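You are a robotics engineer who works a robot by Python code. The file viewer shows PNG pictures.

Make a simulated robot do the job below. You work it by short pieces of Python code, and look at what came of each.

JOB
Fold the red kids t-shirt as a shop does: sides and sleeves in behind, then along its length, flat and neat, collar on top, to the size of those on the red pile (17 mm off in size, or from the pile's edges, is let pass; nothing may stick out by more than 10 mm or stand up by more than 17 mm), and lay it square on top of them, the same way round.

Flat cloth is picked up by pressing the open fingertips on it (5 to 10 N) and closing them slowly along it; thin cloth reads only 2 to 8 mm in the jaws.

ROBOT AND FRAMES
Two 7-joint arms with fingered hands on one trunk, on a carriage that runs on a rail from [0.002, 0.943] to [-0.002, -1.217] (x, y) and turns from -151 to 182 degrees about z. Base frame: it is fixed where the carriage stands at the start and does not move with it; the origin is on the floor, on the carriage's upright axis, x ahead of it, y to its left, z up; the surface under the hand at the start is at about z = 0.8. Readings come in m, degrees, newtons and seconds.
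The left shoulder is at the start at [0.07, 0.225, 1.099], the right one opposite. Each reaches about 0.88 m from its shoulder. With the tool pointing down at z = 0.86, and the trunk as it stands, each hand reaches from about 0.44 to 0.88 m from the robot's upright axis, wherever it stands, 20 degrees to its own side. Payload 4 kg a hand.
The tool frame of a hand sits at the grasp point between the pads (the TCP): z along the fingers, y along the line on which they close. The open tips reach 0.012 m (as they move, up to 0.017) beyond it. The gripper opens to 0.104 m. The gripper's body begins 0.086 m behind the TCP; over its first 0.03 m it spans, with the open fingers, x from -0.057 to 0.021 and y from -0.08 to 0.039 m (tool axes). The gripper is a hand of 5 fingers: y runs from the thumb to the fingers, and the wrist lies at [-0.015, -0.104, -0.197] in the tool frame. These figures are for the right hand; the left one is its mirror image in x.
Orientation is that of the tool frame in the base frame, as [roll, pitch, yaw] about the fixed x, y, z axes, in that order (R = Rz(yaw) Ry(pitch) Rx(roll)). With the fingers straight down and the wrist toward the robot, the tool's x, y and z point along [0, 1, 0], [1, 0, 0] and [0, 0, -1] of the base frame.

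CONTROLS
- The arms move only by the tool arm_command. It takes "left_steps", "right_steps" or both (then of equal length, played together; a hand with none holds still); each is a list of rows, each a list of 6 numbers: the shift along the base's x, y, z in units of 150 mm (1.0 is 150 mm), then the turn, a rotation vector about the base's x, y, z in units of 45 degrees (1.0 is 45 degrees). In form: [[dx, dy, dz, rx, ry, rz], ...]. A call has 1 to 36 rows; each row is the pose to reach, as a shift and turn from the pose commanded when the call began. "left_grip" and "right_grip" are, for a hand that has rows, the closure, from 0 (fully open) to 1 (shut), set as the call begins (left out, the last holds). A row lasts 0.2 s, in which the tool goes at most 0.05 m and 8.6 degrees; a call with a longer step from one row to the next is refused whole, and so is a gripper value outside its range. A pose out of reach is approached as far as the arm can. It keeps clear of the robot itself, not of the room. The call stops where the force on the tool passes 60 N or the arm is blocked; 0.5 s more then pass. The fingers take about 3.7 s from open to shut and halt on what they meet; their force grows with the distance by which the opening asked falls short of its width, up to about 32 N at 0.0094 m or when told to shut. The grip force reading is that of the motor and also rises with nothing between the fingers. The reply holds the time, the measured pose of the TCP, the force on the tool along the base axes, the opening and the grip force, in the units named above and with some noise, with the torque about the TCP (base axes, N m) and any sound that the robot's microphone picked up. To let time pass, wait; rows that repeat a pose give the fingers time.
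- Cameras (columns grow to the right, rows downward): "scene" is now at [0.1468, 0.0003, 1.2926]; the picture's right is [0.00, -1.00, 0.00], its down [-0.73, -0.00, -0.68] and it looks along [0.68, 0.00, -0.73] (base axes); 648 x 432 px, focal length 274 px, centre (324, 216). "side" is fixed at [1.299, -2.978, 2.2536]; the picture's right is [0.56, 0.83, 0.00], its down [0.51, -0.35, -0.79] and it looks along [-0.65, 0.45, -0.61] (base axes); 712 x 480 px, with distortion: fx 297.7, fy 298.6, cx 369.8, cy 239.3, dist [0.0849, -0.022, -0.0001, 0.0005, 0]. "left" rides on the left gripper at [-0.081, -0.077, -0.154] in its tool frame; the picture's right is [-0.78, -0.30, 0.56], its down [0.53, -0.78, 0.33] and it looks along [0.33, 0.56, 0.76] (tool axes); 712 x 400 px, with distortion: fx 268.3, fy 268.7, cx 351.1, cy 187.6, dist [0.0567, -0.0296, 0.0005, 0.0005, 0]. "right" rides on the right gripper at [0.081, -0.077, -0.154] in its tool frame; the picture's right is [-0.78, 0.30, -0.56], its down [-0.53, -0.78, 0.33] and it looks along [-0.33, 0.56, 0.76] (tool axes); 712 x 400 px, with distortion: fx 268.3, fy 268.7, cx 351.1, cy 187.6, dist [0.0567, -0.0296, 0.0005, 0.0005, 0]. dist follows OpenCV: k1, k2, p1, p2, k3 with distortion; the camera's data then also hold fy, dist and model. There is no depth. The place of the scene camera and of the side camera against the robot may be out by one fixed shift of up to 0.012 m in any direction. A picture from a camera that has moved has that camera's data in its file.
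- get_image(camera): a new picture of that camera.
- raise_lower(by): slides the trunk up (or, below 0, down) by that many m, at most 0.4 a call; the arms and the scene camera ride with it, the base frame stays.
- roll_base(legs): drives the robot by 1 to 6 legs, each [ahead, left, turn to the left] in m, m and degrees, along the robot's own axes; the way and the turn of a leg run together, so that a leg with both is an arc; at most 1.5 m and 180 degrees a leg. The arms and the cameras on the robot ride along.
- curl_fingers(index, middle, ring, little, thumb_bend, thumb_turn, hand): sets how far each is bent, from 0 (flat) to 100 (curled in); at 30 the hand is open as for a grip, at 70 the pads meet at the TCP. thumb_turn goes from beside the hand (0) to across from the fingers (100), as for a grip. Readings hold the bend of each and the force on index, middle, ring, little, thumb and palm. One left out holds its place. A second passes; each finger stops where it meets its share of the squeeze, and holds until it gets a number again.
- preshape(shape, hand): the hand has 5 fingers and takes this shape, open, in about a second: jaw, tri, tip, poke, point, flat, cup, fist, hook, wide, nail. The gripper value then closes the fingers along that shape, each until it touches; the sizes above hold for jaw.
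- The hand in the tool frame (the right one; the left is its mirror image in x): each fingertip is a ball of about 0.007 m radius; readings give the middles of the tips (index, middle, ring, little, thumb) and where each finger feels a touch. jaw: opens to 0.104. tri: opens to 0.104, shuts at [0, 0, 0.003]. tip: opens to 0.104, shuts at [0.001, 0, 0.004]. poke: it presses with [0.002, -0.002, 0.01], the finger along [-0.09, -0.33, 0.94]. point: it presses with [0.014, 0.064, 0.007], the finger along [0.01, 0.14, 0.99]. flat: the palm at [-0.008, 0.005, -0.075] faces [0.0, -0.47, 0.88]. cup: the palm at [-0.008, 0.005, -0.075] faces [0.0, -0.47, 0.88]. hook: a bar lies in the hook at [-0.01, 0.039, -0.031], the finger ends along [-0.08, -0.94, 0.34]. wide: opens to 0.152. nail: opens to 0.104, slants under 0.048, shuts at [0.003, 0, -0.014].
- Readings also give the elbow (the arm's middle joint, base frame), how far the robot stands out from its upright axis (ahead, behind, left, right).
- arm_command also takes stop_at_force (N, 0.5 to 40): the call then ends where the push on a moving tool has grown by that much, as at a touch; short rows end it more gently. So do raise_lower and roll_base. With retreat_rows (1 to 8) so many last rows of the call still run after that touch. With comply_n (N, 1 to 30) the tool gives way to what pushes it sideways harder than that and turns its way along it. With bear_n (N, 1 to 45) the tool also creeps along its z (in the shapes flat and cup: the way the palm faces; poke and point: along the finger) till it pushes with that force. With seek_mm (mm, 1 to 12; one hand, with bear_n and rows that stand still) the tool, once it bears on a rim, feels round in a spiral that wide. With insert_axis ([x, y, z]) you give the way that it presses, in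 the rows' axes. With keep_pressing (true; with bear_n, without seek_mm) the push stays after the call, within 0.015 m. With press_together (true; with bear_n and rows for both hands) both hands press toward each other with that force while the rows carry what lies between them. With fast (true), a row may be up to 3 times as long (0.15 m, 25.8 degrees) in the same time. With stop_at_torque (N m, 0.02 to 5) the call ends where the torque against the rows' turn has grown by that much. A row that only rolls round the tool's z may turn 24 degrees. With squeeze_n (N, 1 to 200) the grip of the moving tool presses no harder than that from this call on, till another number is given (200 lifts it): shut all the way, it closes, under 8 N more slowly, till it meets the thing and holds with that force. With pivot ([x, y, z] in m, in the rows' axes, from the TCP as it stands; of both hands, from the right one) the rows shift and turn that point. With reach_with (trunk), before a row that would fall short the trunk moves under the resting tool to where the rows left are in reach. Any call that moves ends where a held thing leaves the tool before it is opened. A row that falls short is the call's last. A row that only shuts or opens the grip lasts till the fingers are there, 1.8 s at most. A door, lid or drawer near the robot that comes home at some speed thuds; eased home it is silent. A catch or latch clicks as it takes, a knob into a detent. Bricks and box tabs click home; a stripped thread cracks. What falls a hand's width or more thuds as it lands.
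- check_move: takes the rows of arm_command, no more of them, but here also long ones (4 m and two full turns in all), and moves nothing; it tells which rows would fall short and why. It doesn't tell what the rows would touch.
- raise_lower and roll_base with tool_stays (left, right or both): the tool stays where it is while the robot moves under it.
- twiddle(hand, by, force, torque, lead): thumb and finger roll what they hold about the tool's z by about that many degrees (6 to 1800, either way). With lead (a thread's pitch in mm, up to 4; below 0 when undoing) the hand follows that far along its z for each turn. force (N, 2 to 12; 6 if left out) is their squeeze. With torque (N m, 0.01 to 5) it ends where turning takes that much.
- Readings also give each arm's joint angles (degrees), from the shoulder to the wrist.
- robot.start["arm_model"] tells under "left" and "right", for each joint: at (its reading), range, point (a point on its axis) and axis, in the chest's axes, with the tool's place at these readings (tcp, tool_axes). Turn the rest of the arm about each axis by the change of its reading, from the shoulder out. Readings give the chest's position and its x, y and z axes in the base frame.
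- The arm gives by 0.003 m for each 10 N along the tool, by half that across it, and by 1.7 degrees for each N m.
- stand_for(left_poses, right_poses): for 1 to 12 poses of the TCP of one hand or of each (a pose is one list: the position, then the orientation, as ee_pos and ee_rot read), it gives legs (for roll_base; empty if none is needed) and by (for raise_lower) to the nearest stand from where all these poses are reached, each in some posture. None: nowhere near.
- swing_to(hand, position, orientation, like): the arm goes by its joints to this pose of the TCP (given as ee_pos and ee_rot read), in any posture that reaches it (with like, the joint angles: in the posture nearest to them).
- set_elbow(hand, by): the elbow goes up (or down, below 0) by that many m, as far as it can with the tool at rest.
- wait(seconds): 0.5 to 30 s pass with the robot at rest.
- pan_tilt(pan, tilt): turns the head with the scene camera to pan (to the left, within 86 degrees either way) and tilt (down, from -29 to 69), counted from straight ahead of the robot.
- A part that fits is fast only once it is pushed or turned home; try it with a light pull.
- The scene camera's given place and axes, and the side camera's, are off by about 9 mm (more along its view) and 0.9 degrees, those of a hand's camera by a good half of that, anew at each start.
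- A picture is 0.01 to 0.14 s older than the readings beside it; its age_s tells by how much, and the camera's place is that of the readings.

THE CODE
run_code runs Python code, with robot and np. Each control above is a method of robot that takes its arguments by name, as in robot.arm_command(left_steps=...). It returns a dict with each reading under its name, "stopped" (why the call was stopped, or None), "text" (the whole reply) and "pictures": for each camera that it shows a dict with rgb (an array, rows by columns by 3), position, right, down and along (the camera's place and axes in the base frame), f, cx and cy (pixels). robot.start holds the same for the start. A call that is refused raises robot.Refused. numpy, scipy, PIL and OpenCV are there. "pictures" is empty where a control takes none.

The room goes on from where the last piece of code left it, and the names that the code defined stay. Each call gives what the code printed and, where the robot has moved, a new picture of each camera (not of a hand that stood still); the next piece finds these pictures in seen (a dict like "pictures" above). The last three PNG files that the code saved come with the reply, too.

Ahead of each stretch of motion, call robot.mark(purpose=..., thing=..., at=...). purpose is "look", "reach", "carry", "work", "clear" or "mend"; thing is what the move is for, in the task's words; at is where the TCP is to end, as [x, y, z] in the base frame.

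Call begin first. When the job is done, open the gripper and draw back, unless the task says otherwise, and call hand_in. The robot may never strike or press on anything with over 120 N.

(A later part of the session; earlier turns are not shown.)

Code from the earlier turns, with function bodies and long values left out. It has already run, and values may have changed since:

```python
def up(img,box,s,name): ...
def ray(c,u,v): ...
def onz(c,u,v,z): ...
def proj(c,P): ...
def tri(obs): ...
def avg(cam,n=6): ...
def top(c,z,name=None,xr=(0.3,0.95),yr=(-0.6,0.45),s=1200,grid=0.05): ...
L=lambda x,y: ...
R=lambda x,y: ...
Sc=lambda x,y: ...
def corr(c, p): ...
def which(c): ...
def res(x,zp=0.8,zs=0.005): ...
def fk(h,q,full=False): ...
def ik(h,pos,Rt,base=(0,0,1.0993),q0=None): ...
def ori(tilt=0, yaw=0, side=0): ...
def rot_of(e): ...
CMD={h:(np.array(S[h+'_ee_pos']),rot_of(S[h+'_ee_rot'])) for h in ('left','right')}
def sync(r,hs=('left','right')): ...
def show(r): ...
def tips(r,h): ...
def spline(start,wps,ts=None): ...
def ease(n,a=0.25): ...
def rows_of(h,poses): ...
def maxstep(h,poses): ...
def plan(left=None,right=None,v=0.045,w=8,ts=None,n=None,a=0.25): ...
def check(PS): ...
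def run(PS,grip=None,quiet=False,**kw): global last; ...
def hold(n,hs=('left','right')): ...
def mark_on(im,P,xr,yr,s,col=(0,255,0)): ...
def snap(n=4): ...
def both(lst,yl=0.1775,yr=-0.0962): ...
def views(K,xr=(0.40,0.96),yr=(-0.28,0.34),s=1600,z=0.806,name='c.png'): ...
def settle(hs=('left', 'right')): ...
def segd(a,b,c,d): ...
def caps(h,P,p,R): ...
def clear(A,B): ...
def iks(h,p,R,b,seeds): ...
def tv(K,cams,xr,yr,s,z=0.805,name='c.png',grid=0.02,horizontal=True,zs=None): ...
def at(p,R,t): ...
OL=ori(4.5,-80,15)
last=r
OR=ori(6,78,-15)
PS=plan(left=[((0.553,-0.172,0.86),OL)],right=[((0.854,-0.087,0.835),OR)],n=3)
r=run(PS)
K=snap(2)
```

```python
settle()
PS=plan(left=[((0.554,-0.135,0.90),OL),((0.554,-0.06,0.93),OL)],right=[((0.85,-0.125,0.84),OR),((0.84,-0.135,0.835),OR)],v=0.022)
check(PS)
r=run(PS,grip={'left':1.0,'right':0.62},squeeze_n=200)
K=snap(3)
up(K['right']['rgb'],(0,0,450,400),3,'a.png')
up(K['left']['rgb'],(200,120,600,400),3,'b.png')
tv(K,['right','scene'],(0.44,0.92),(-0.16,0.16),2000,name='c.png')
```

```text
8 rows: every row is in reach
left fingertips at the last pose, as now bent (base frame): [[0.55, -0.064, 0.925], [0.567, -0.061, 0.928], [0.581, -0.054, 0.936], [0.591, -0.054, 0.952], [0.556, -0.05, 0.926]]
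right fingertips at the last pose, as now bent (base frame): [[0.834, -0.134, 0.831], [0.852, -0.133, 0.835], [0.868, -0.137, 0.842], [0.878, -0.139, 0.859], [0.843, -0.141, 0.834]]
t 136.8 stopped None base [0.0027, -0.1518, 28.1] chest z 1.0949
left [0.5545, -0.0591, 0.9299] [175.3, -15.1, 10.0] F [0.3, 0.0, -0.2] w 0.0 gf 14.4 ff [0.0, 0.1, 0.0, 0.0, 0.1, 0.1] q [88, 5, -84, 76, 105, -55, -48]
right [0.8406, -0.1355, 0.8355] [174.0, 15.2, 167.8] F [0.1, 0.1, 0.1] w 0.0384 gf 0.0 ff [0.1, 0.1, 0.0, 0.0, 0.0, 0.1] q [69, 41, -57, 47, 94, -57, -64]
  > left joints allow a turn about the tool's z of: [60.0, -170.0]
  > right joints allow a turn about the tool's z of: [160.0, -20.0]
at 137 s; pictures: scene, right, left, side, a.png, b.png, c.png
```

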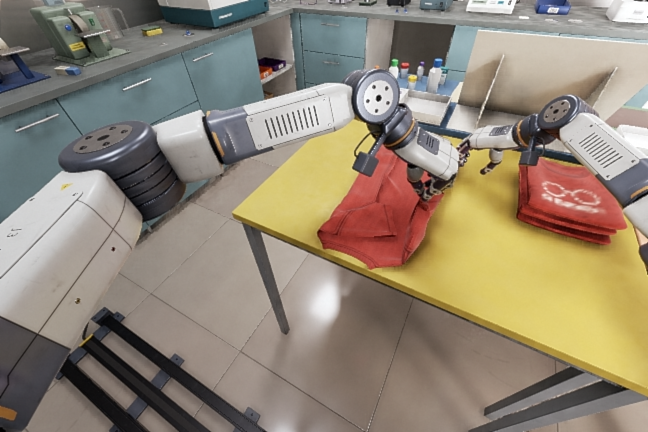

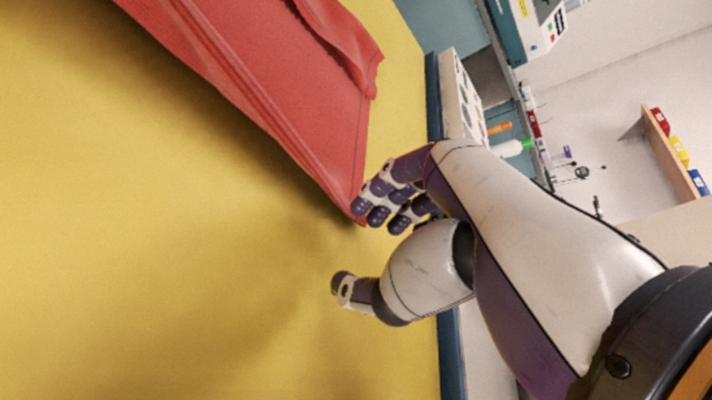

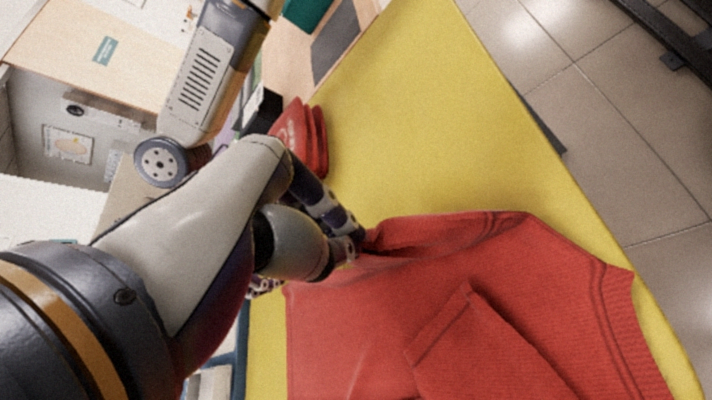

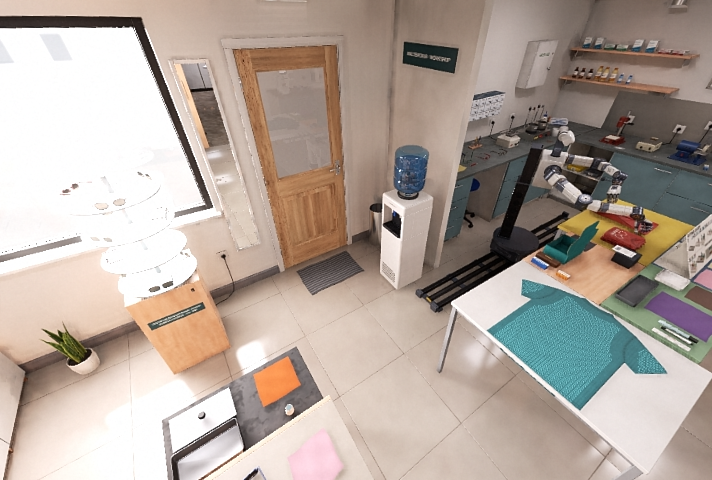

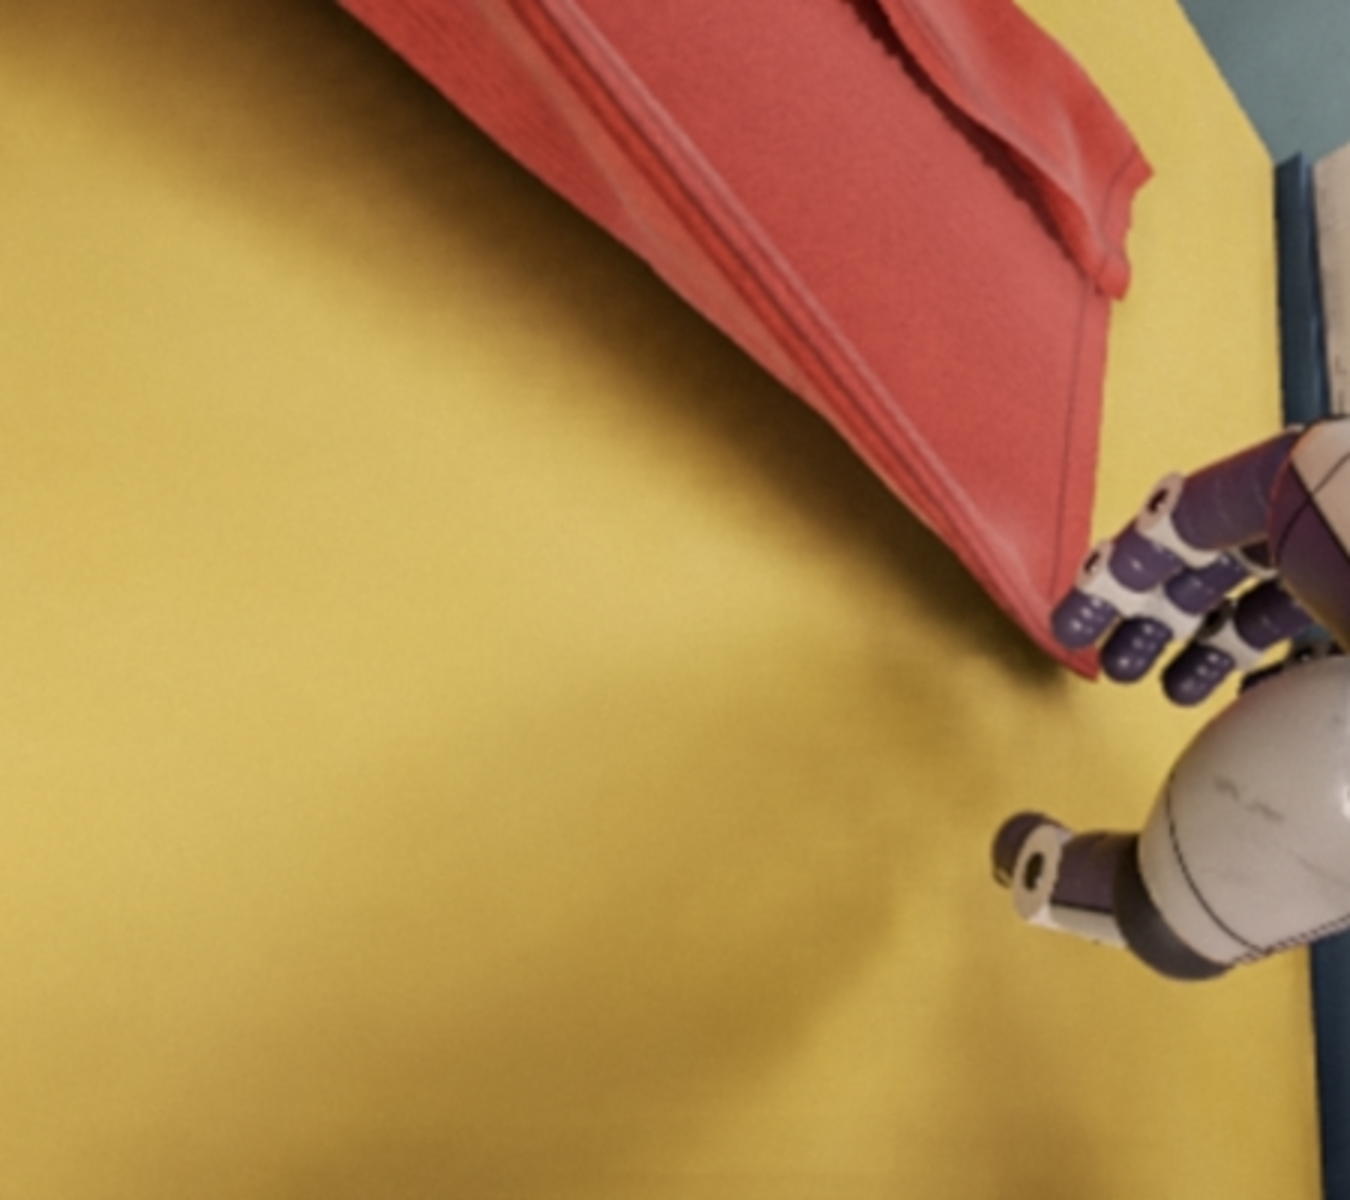

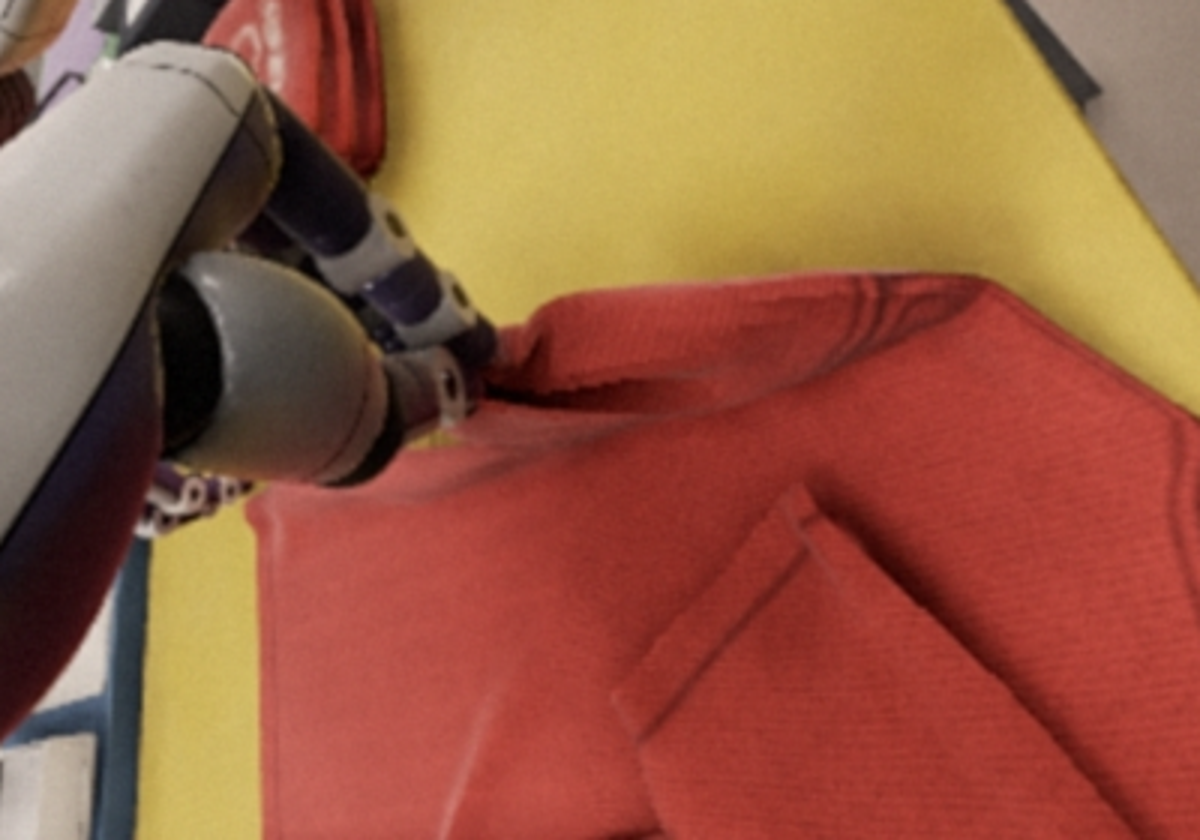

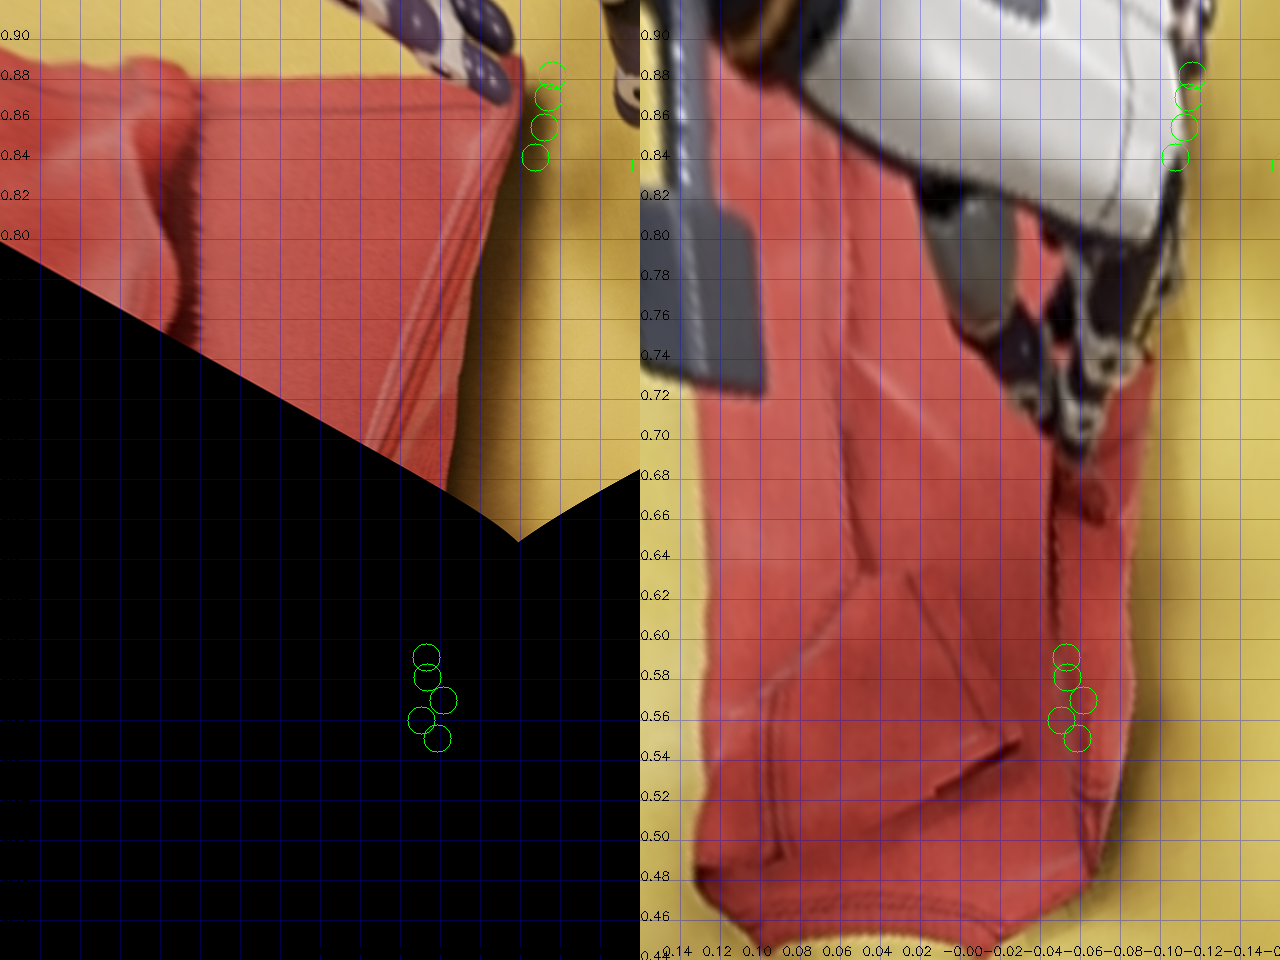

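```python
robot.mark(purpose='reach',thing='raised right edge of the red kids t-shirt',at=[0.842,-0.085,0.816])
PS=plan(right=[((0.841,-0.125,0.852),OR),((0.842,-0.101,0.846),OR),((0.842,-0.098,0.8165),OR)],v=0.016)
r=run(PS,grip=0.67,quiet=True)
print(tips(r,'right').round(4).tolist())
Kx=snap(2);up(Kx['right']['rgb'],(200,120,450,340),4,'b.png')
PS=plan(right=[((0.842,-0.083,0.8165),OR)],n=6,a=0)
r=run(PS,grip=1.0)
print(last['right_fingertips'],last['right_bend'])
K=snap(2)
up(K['right']['rgb'],(200,120,450,340),4,'a.png')
```

```text
[[0.8426, -0.0739, 0.8138], [0.8583, -0.0769, 0.8186], [0.8733, -0.0795, 0.8267], [0.8832, -0.0811, 0.8427], [0.8387, -0.1226, 0.8111]]
t 140.6 stopped None base [0.0027, -0.1518, 28.1] chest z 1.0973
left [0.5545, -0.0597, 0.9297] [175.4, -15.1, 10.0] F [0.4, 0.0, -0.2] w 0.0 gf 13.6 ff [0.0, 0.0, 0.0, 0.0, 0.0, 0.0] q [88, 5, -84, 76, 105, -55, -48]
right [0.842, -0.0835, 0.8173] [174.0, 15.1, 167.9] F [0.2, 0.0, 0.1] w 0.0 gf 31.9 ff [0.0, 0.1, 0.0, 0.1, 0.0, 0.0] q [70, 34, -58, 40, 93, -53, -64]
  > right joints allow a turn about the tool's z of: [140.0, -10.0]
[[0.0072, 0.0038, 0.005], [-0.0106, 0.0021, 0.0042], [-0.0279, 0.0023, 0.0], [-0.0423, 0.0018, -0.0126], [0.0002, -0.0076, 0.0038]] [69.0, 71.0, 71.0, 72.0, 70.0, 100.0]
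at 141 s; pictures: scene, right, side, b.png, a.png
```

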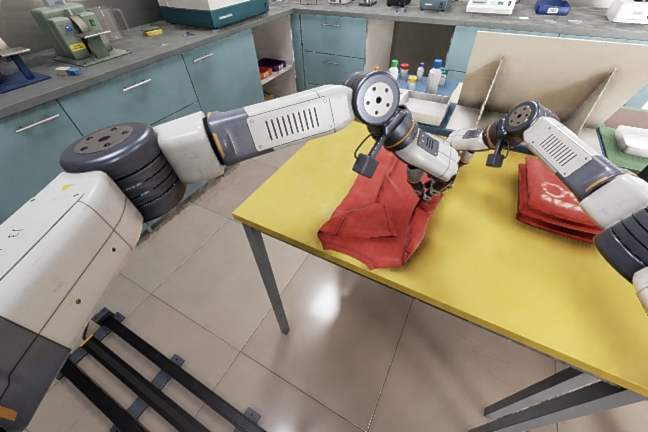

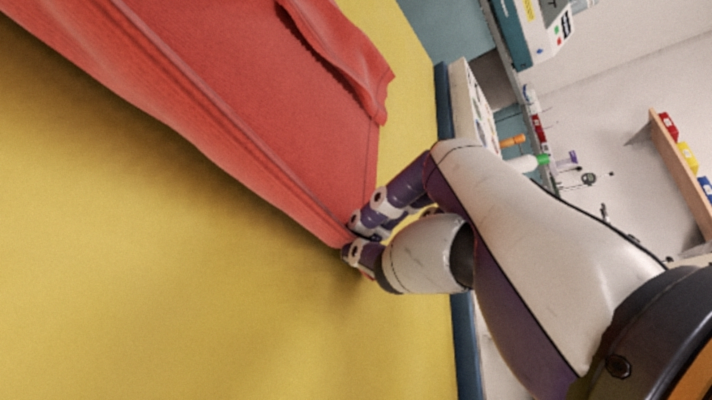

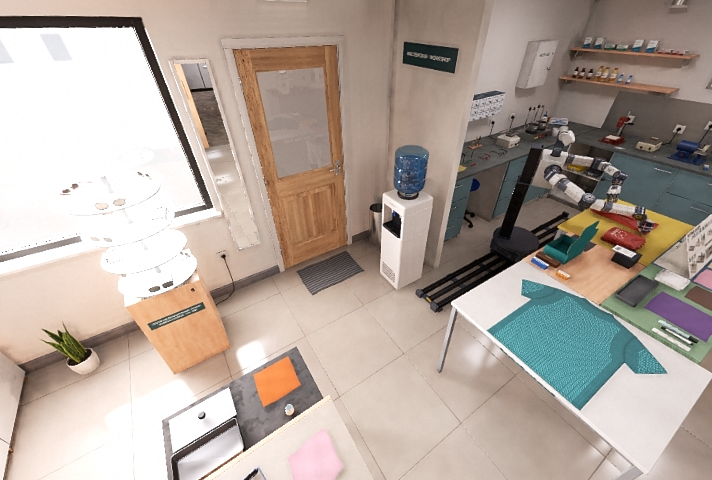

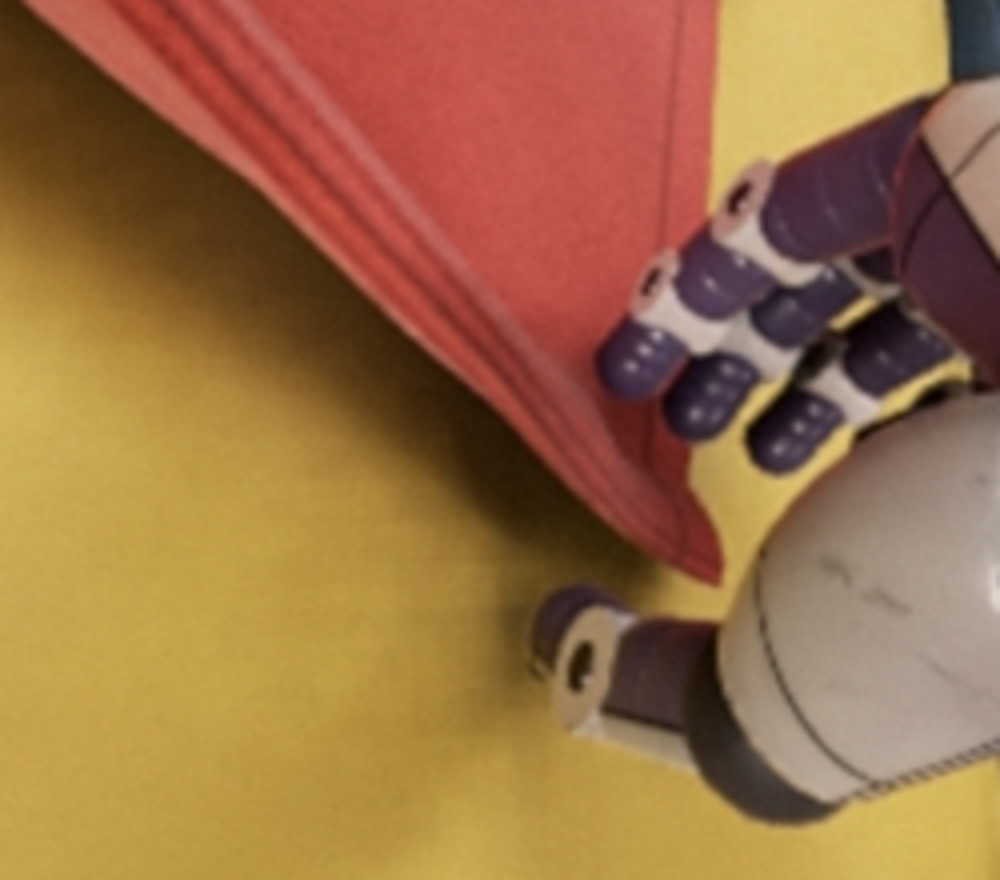

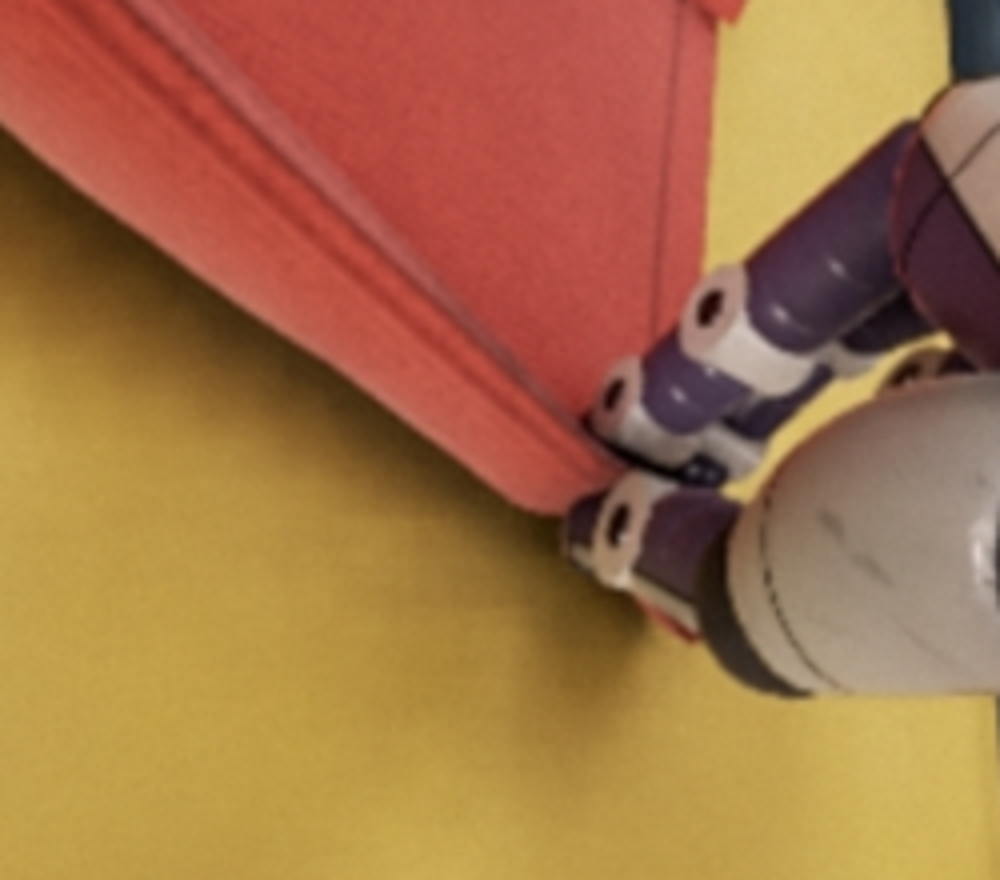

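```python
robot.mark(purpose='work',thing='fold the right side and sleeve of the red kids t-shirt onto its back',at=[0.554,0.072,0.842])
PS=plan(left=[((0.554,-0.035,0.93),OL),((0.554,0.025,0.905),OL),((0.554,0.072,0.845),OL)],
        right=[((0.843,-0.072,0.843),OR),((0.845,-0.042,0.852),OR),((0.846,-0.012,0.835),OR)],ts=[0,0.27,0.6,1],v=0.025)
check(PS)
r=run(PS)
K=snap(3)
up(K['right']['rgb'],(0,0,450,400),3,'a.png')
up(K['left']['rgb'],(200,60,660,400),3,'b.png')
tv(K,['left','right','scene'],(0.42,0.92),(-0.1,0.15),2000,z=0.81,name='c.png')
```

```text
11 rows: every row is in reach
left fingertips at the last pose, as now bent (base frame): [[0.551, 0.073, 0.841], [0.569, 0.07, 0.843], [0.581, 0.078, 0.851], [0.591, 0.078, 0.867], [0.56, 0.08, 0.843]]
right fingertips at the last pose, as now bent (base frame): [[0.841, -0.008, 0.83], [0.857, -0.012, 0.835], [0.873, -0.019, 0.843], [0.884, -0.02, 0.859], [0.846, -0.018, 0.832]]
t 143.7 stopped None base [0.0027, -0.1518, 28.1] chest z 1.098
left [0.5541, 0.0725, 0.8452] [175.5, -15.0, 10.0] F [0.4, -0.1, 0.1] w 0.0 gf 14.5 ff [0.1, 0.1, 0.1, 0.0, 0.1, 0.1] q [77, 17, -81, 72, 107, -58, -69]
right [0.8465, -0.0123, 0.8353] [174.0, 15.1, 167.8] F [-0.1, -0.2, 0.2] w 0.0 gf 32.2 ff [0.0, 0.0, 0.1, 0.0, 0.0, 0.0] q [76, 21, -58, 25, 90, -53, -66]
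  > left joints allow a turn about the tool's z of: [110.0, -220.0]
  > right joints allow a turn about the tool's z of: [120.0, 0.0]
at 144 s; pictures: scene, right, left, side, a.png, b.png, c.png
```

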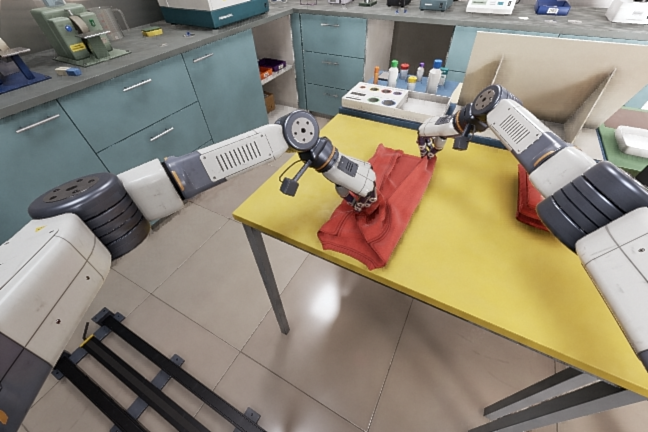

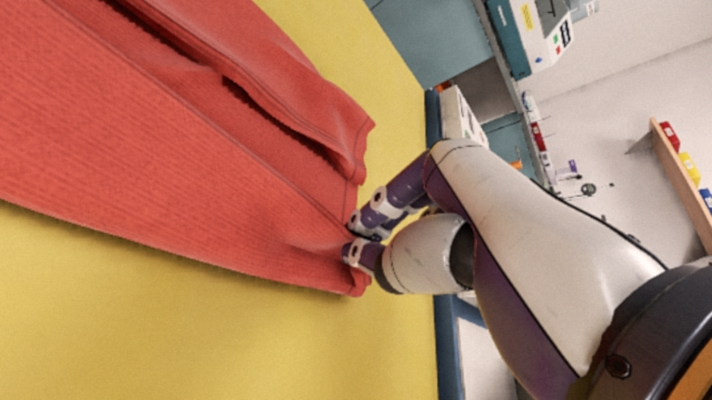

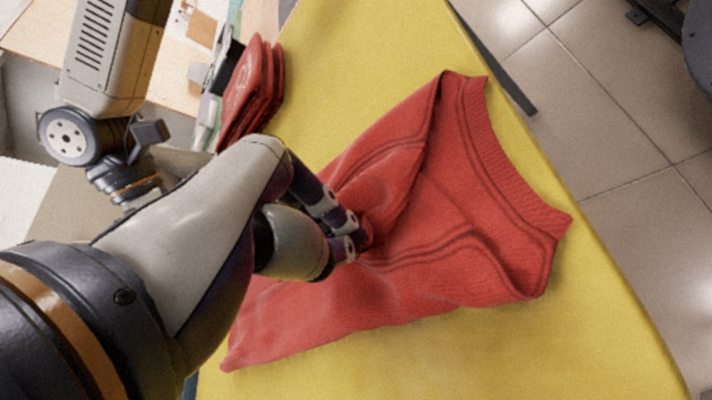

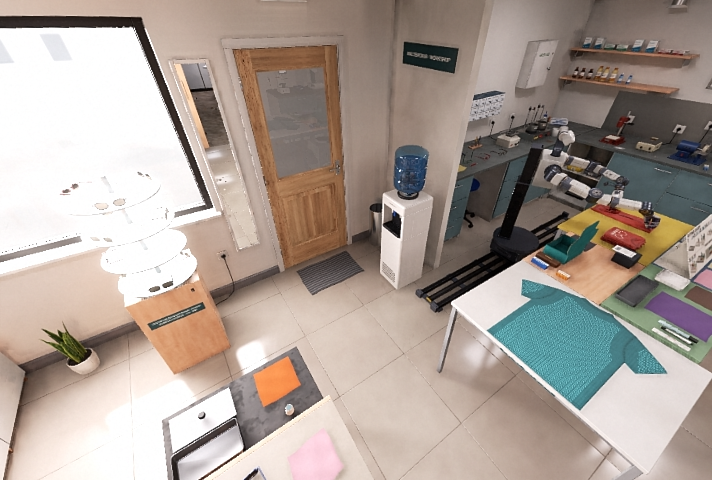

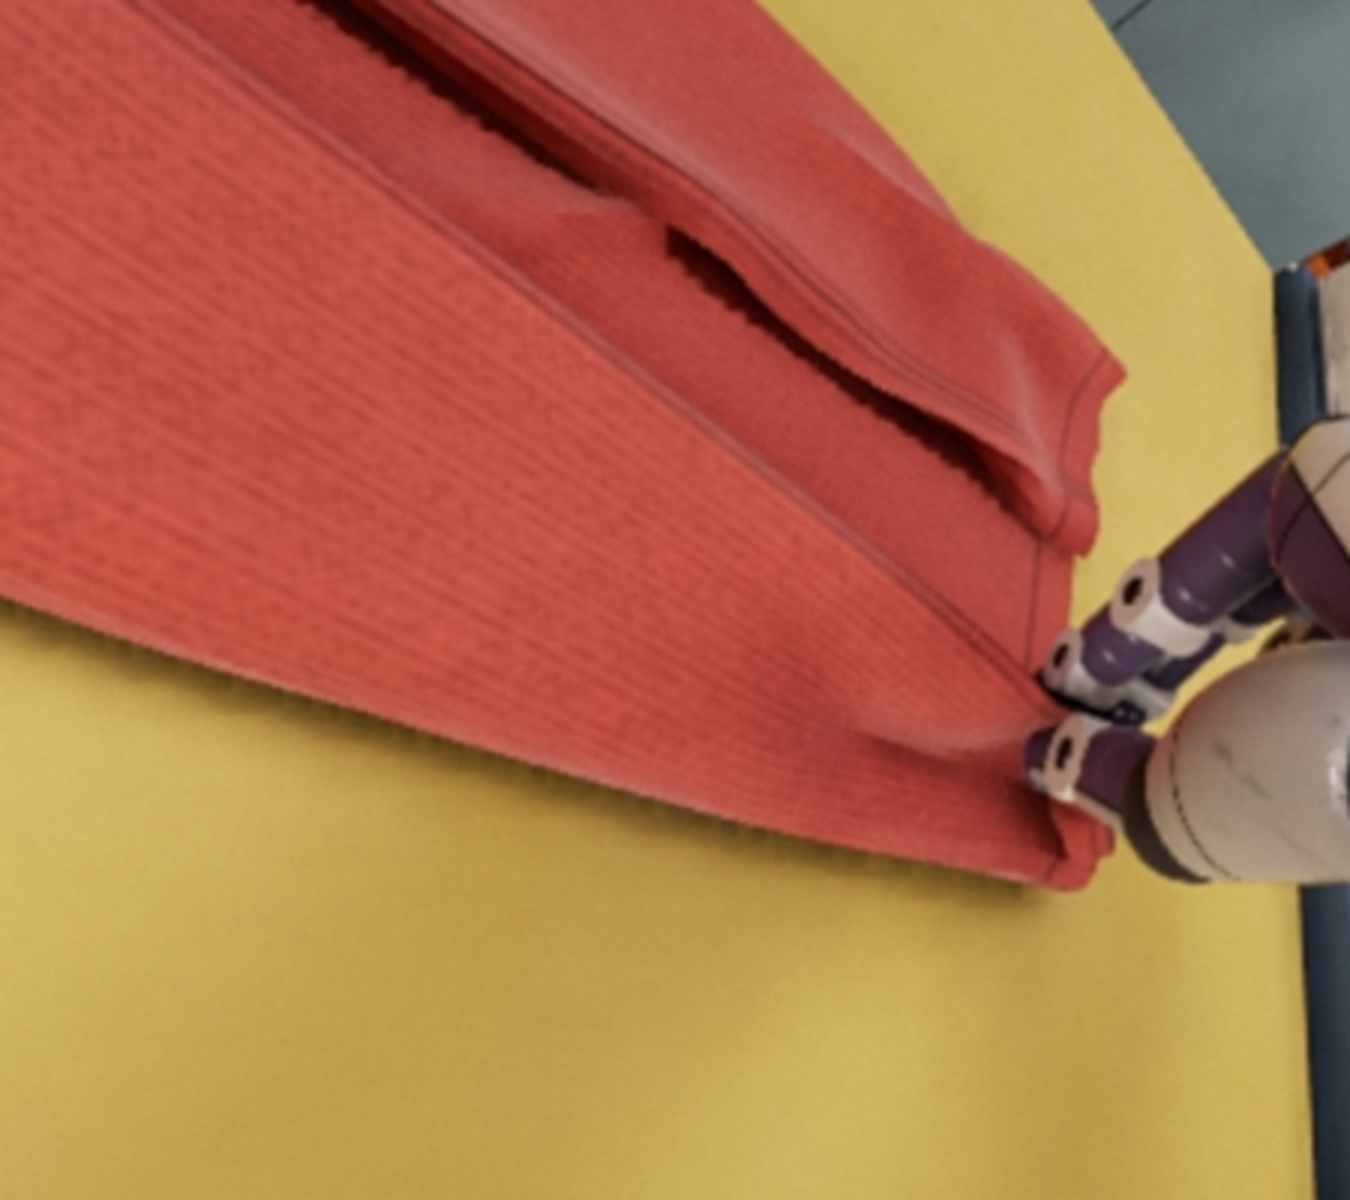

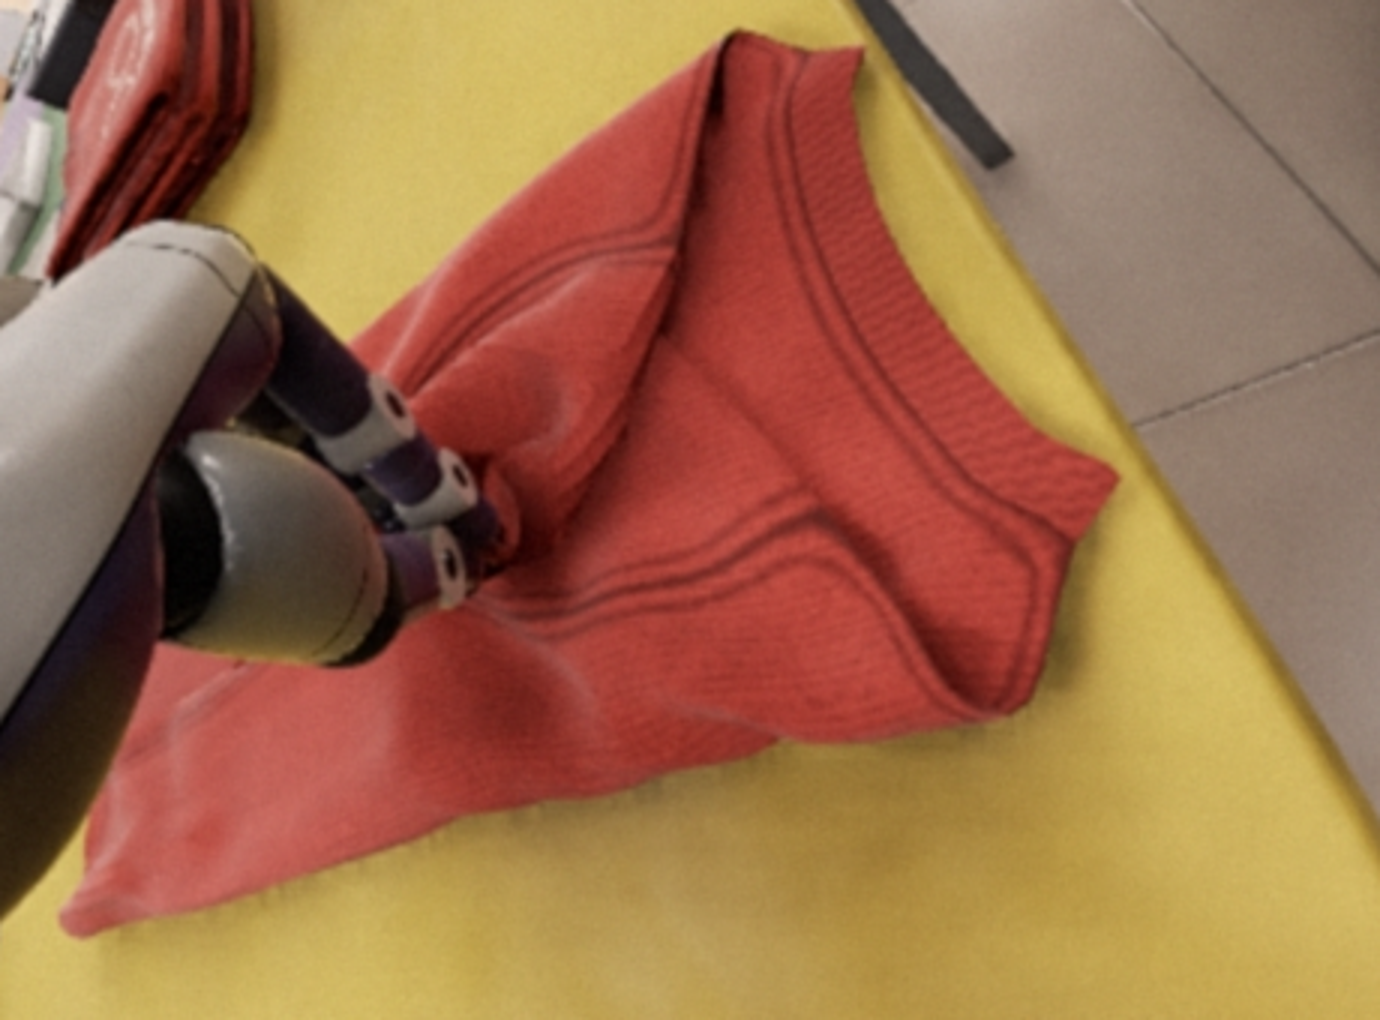

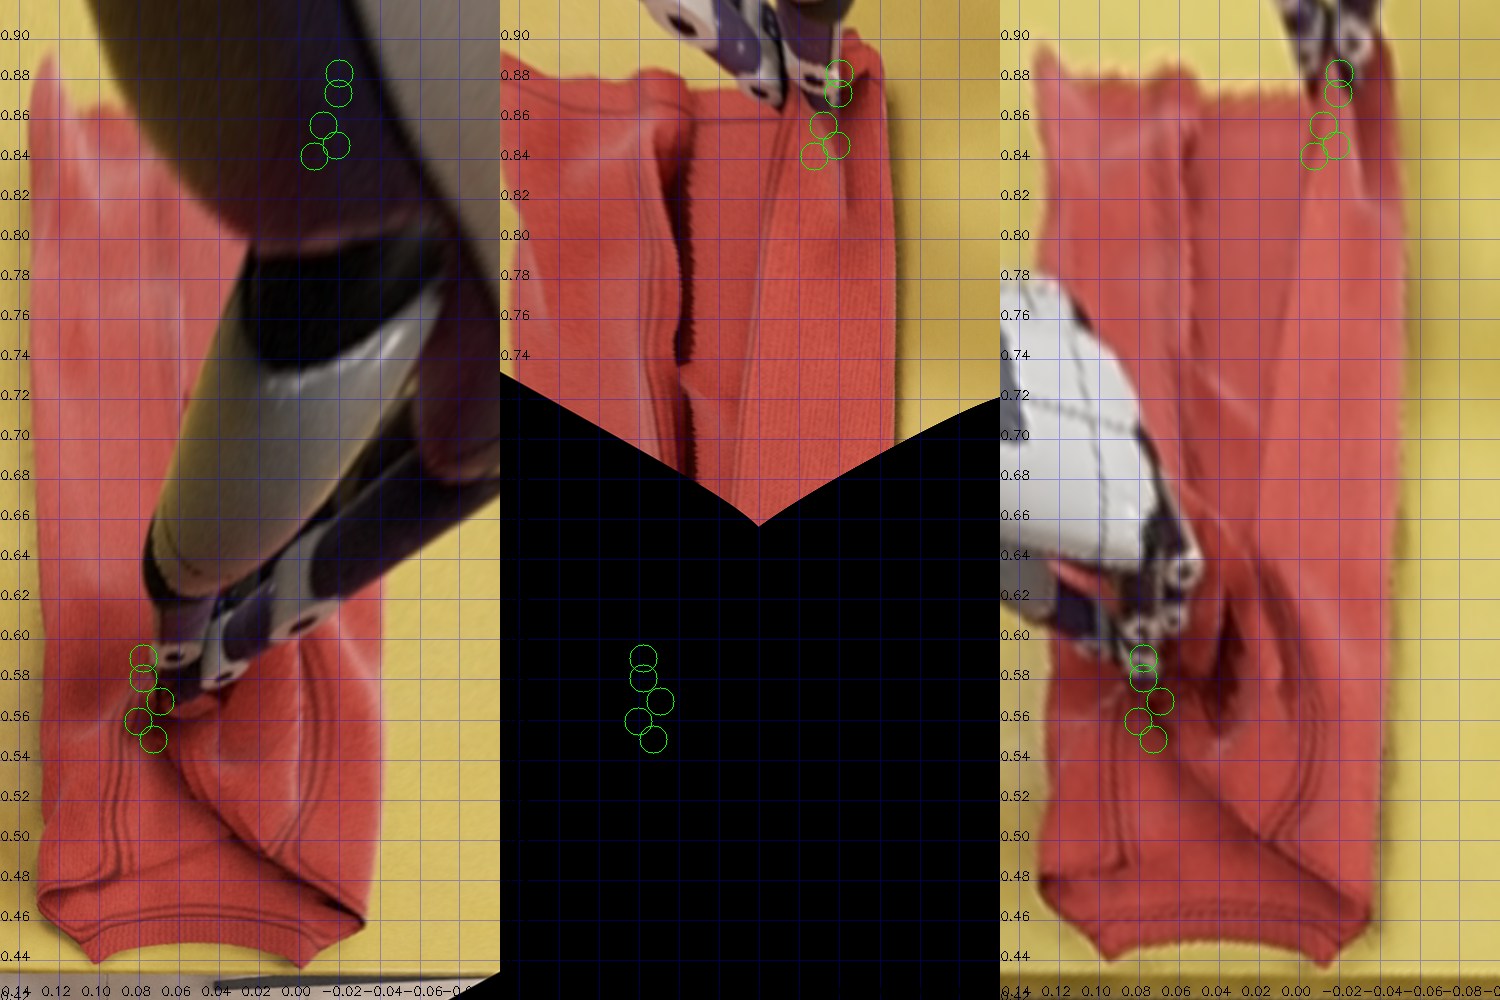

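```python
PS=plan(left=[((0.551,0.074,0.831),OL)],right=[((0.847,-0.004,0.827),OR)],n=2)
r=run(PS,quiet=True)
robot.mark(purpose='clear',thing='right side of the red kids t-shirt',at=[0.55,0.10,0.83])
OLb=ori(-6,-80,12)
PS=plan(left=[((0.551,0.098,0.832),OLb)],right=[((0.845,0.020,0.828),ori(10,78,-17))],n=7,a=0)
check(PS)
r=run(PS,grip={'left':0.6,'right':0.65})
print(tips(r,'left').round(3),tips(r,'right').round(3))
K=snap(3)
up(K['right']['rgb'],(100,60,450,360),3,'a.png')
up(K['left']['rgb'],(200,60,660,400),3,'b.png')
tv(K,['left','right','scene'],(0.42,0.92),(-0.1,0.15),2000,z=0.81,name='c.png')
```

```text
7 rows: every row is in reach
left fingertips at the last pose, as now bent (base frame): [[0.548, 0.099, 0.828], [0.566, 0.097, 0.828], [0.578, 0.104, 0.837], [0.59, 0.102, 0.852], [0.556, 0.107, 0.831]]
right fingertips at the last pose, as now bent (base frame): [[0.84, 0.024, 0.823], [0.856, 0.02, 0.828], [0.871, 0.013, 0.837], [0.882, 0.012, 0.853], [0.845, 0.014, 0.825]]
t 146.6 stopped None base [0.0027, -0.1518, 28.1] chest z 1.097
left [0.5506, 0.0983, 0.8317] [-174.0, -11.8, 10.2] F [0.2, 0.0, 0.2] w 0.0426 gf 0.0 ff [0.1, 0.1, 0.0, 0.0, 0.0, 0.1] q [82, 15, -87, 70, 103, -62, -62]
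right [0.8454, 0.0198, 0.8285] [170.0, 17.1, 167.7] F [0.2, -0.2, 0.3] w 0.0384 gf 0.1 ff [0.1, 0.0, 0.1, 0.0, 0.0, 0.1] q [75, 18, -56, 23, 91, -49, -70]
  > left joints allow a turn about the tool's z of: [70.0, -230.0]
  > right joints allow a turn about the tool's z of: [20.0, 0.0]
[[0.552 0.07  0.823]
 [0.568 0.073 0.827]
 [0.584 0.076 0.835]
 [0.597 0.075 0.85 ]
 [0.546 0.127 0.832]] [[ 0.845  0.046  0.827]
 [ 0.862  0.044  0.832]
 [ 0.875  0.039  0.842]
 [ 0.886  0.037  0.857]
 [ 0.842 -0.007  0.82 ]]
at 147 s; pictures: scene, right, left, side, a.png, b.png, c.png
```

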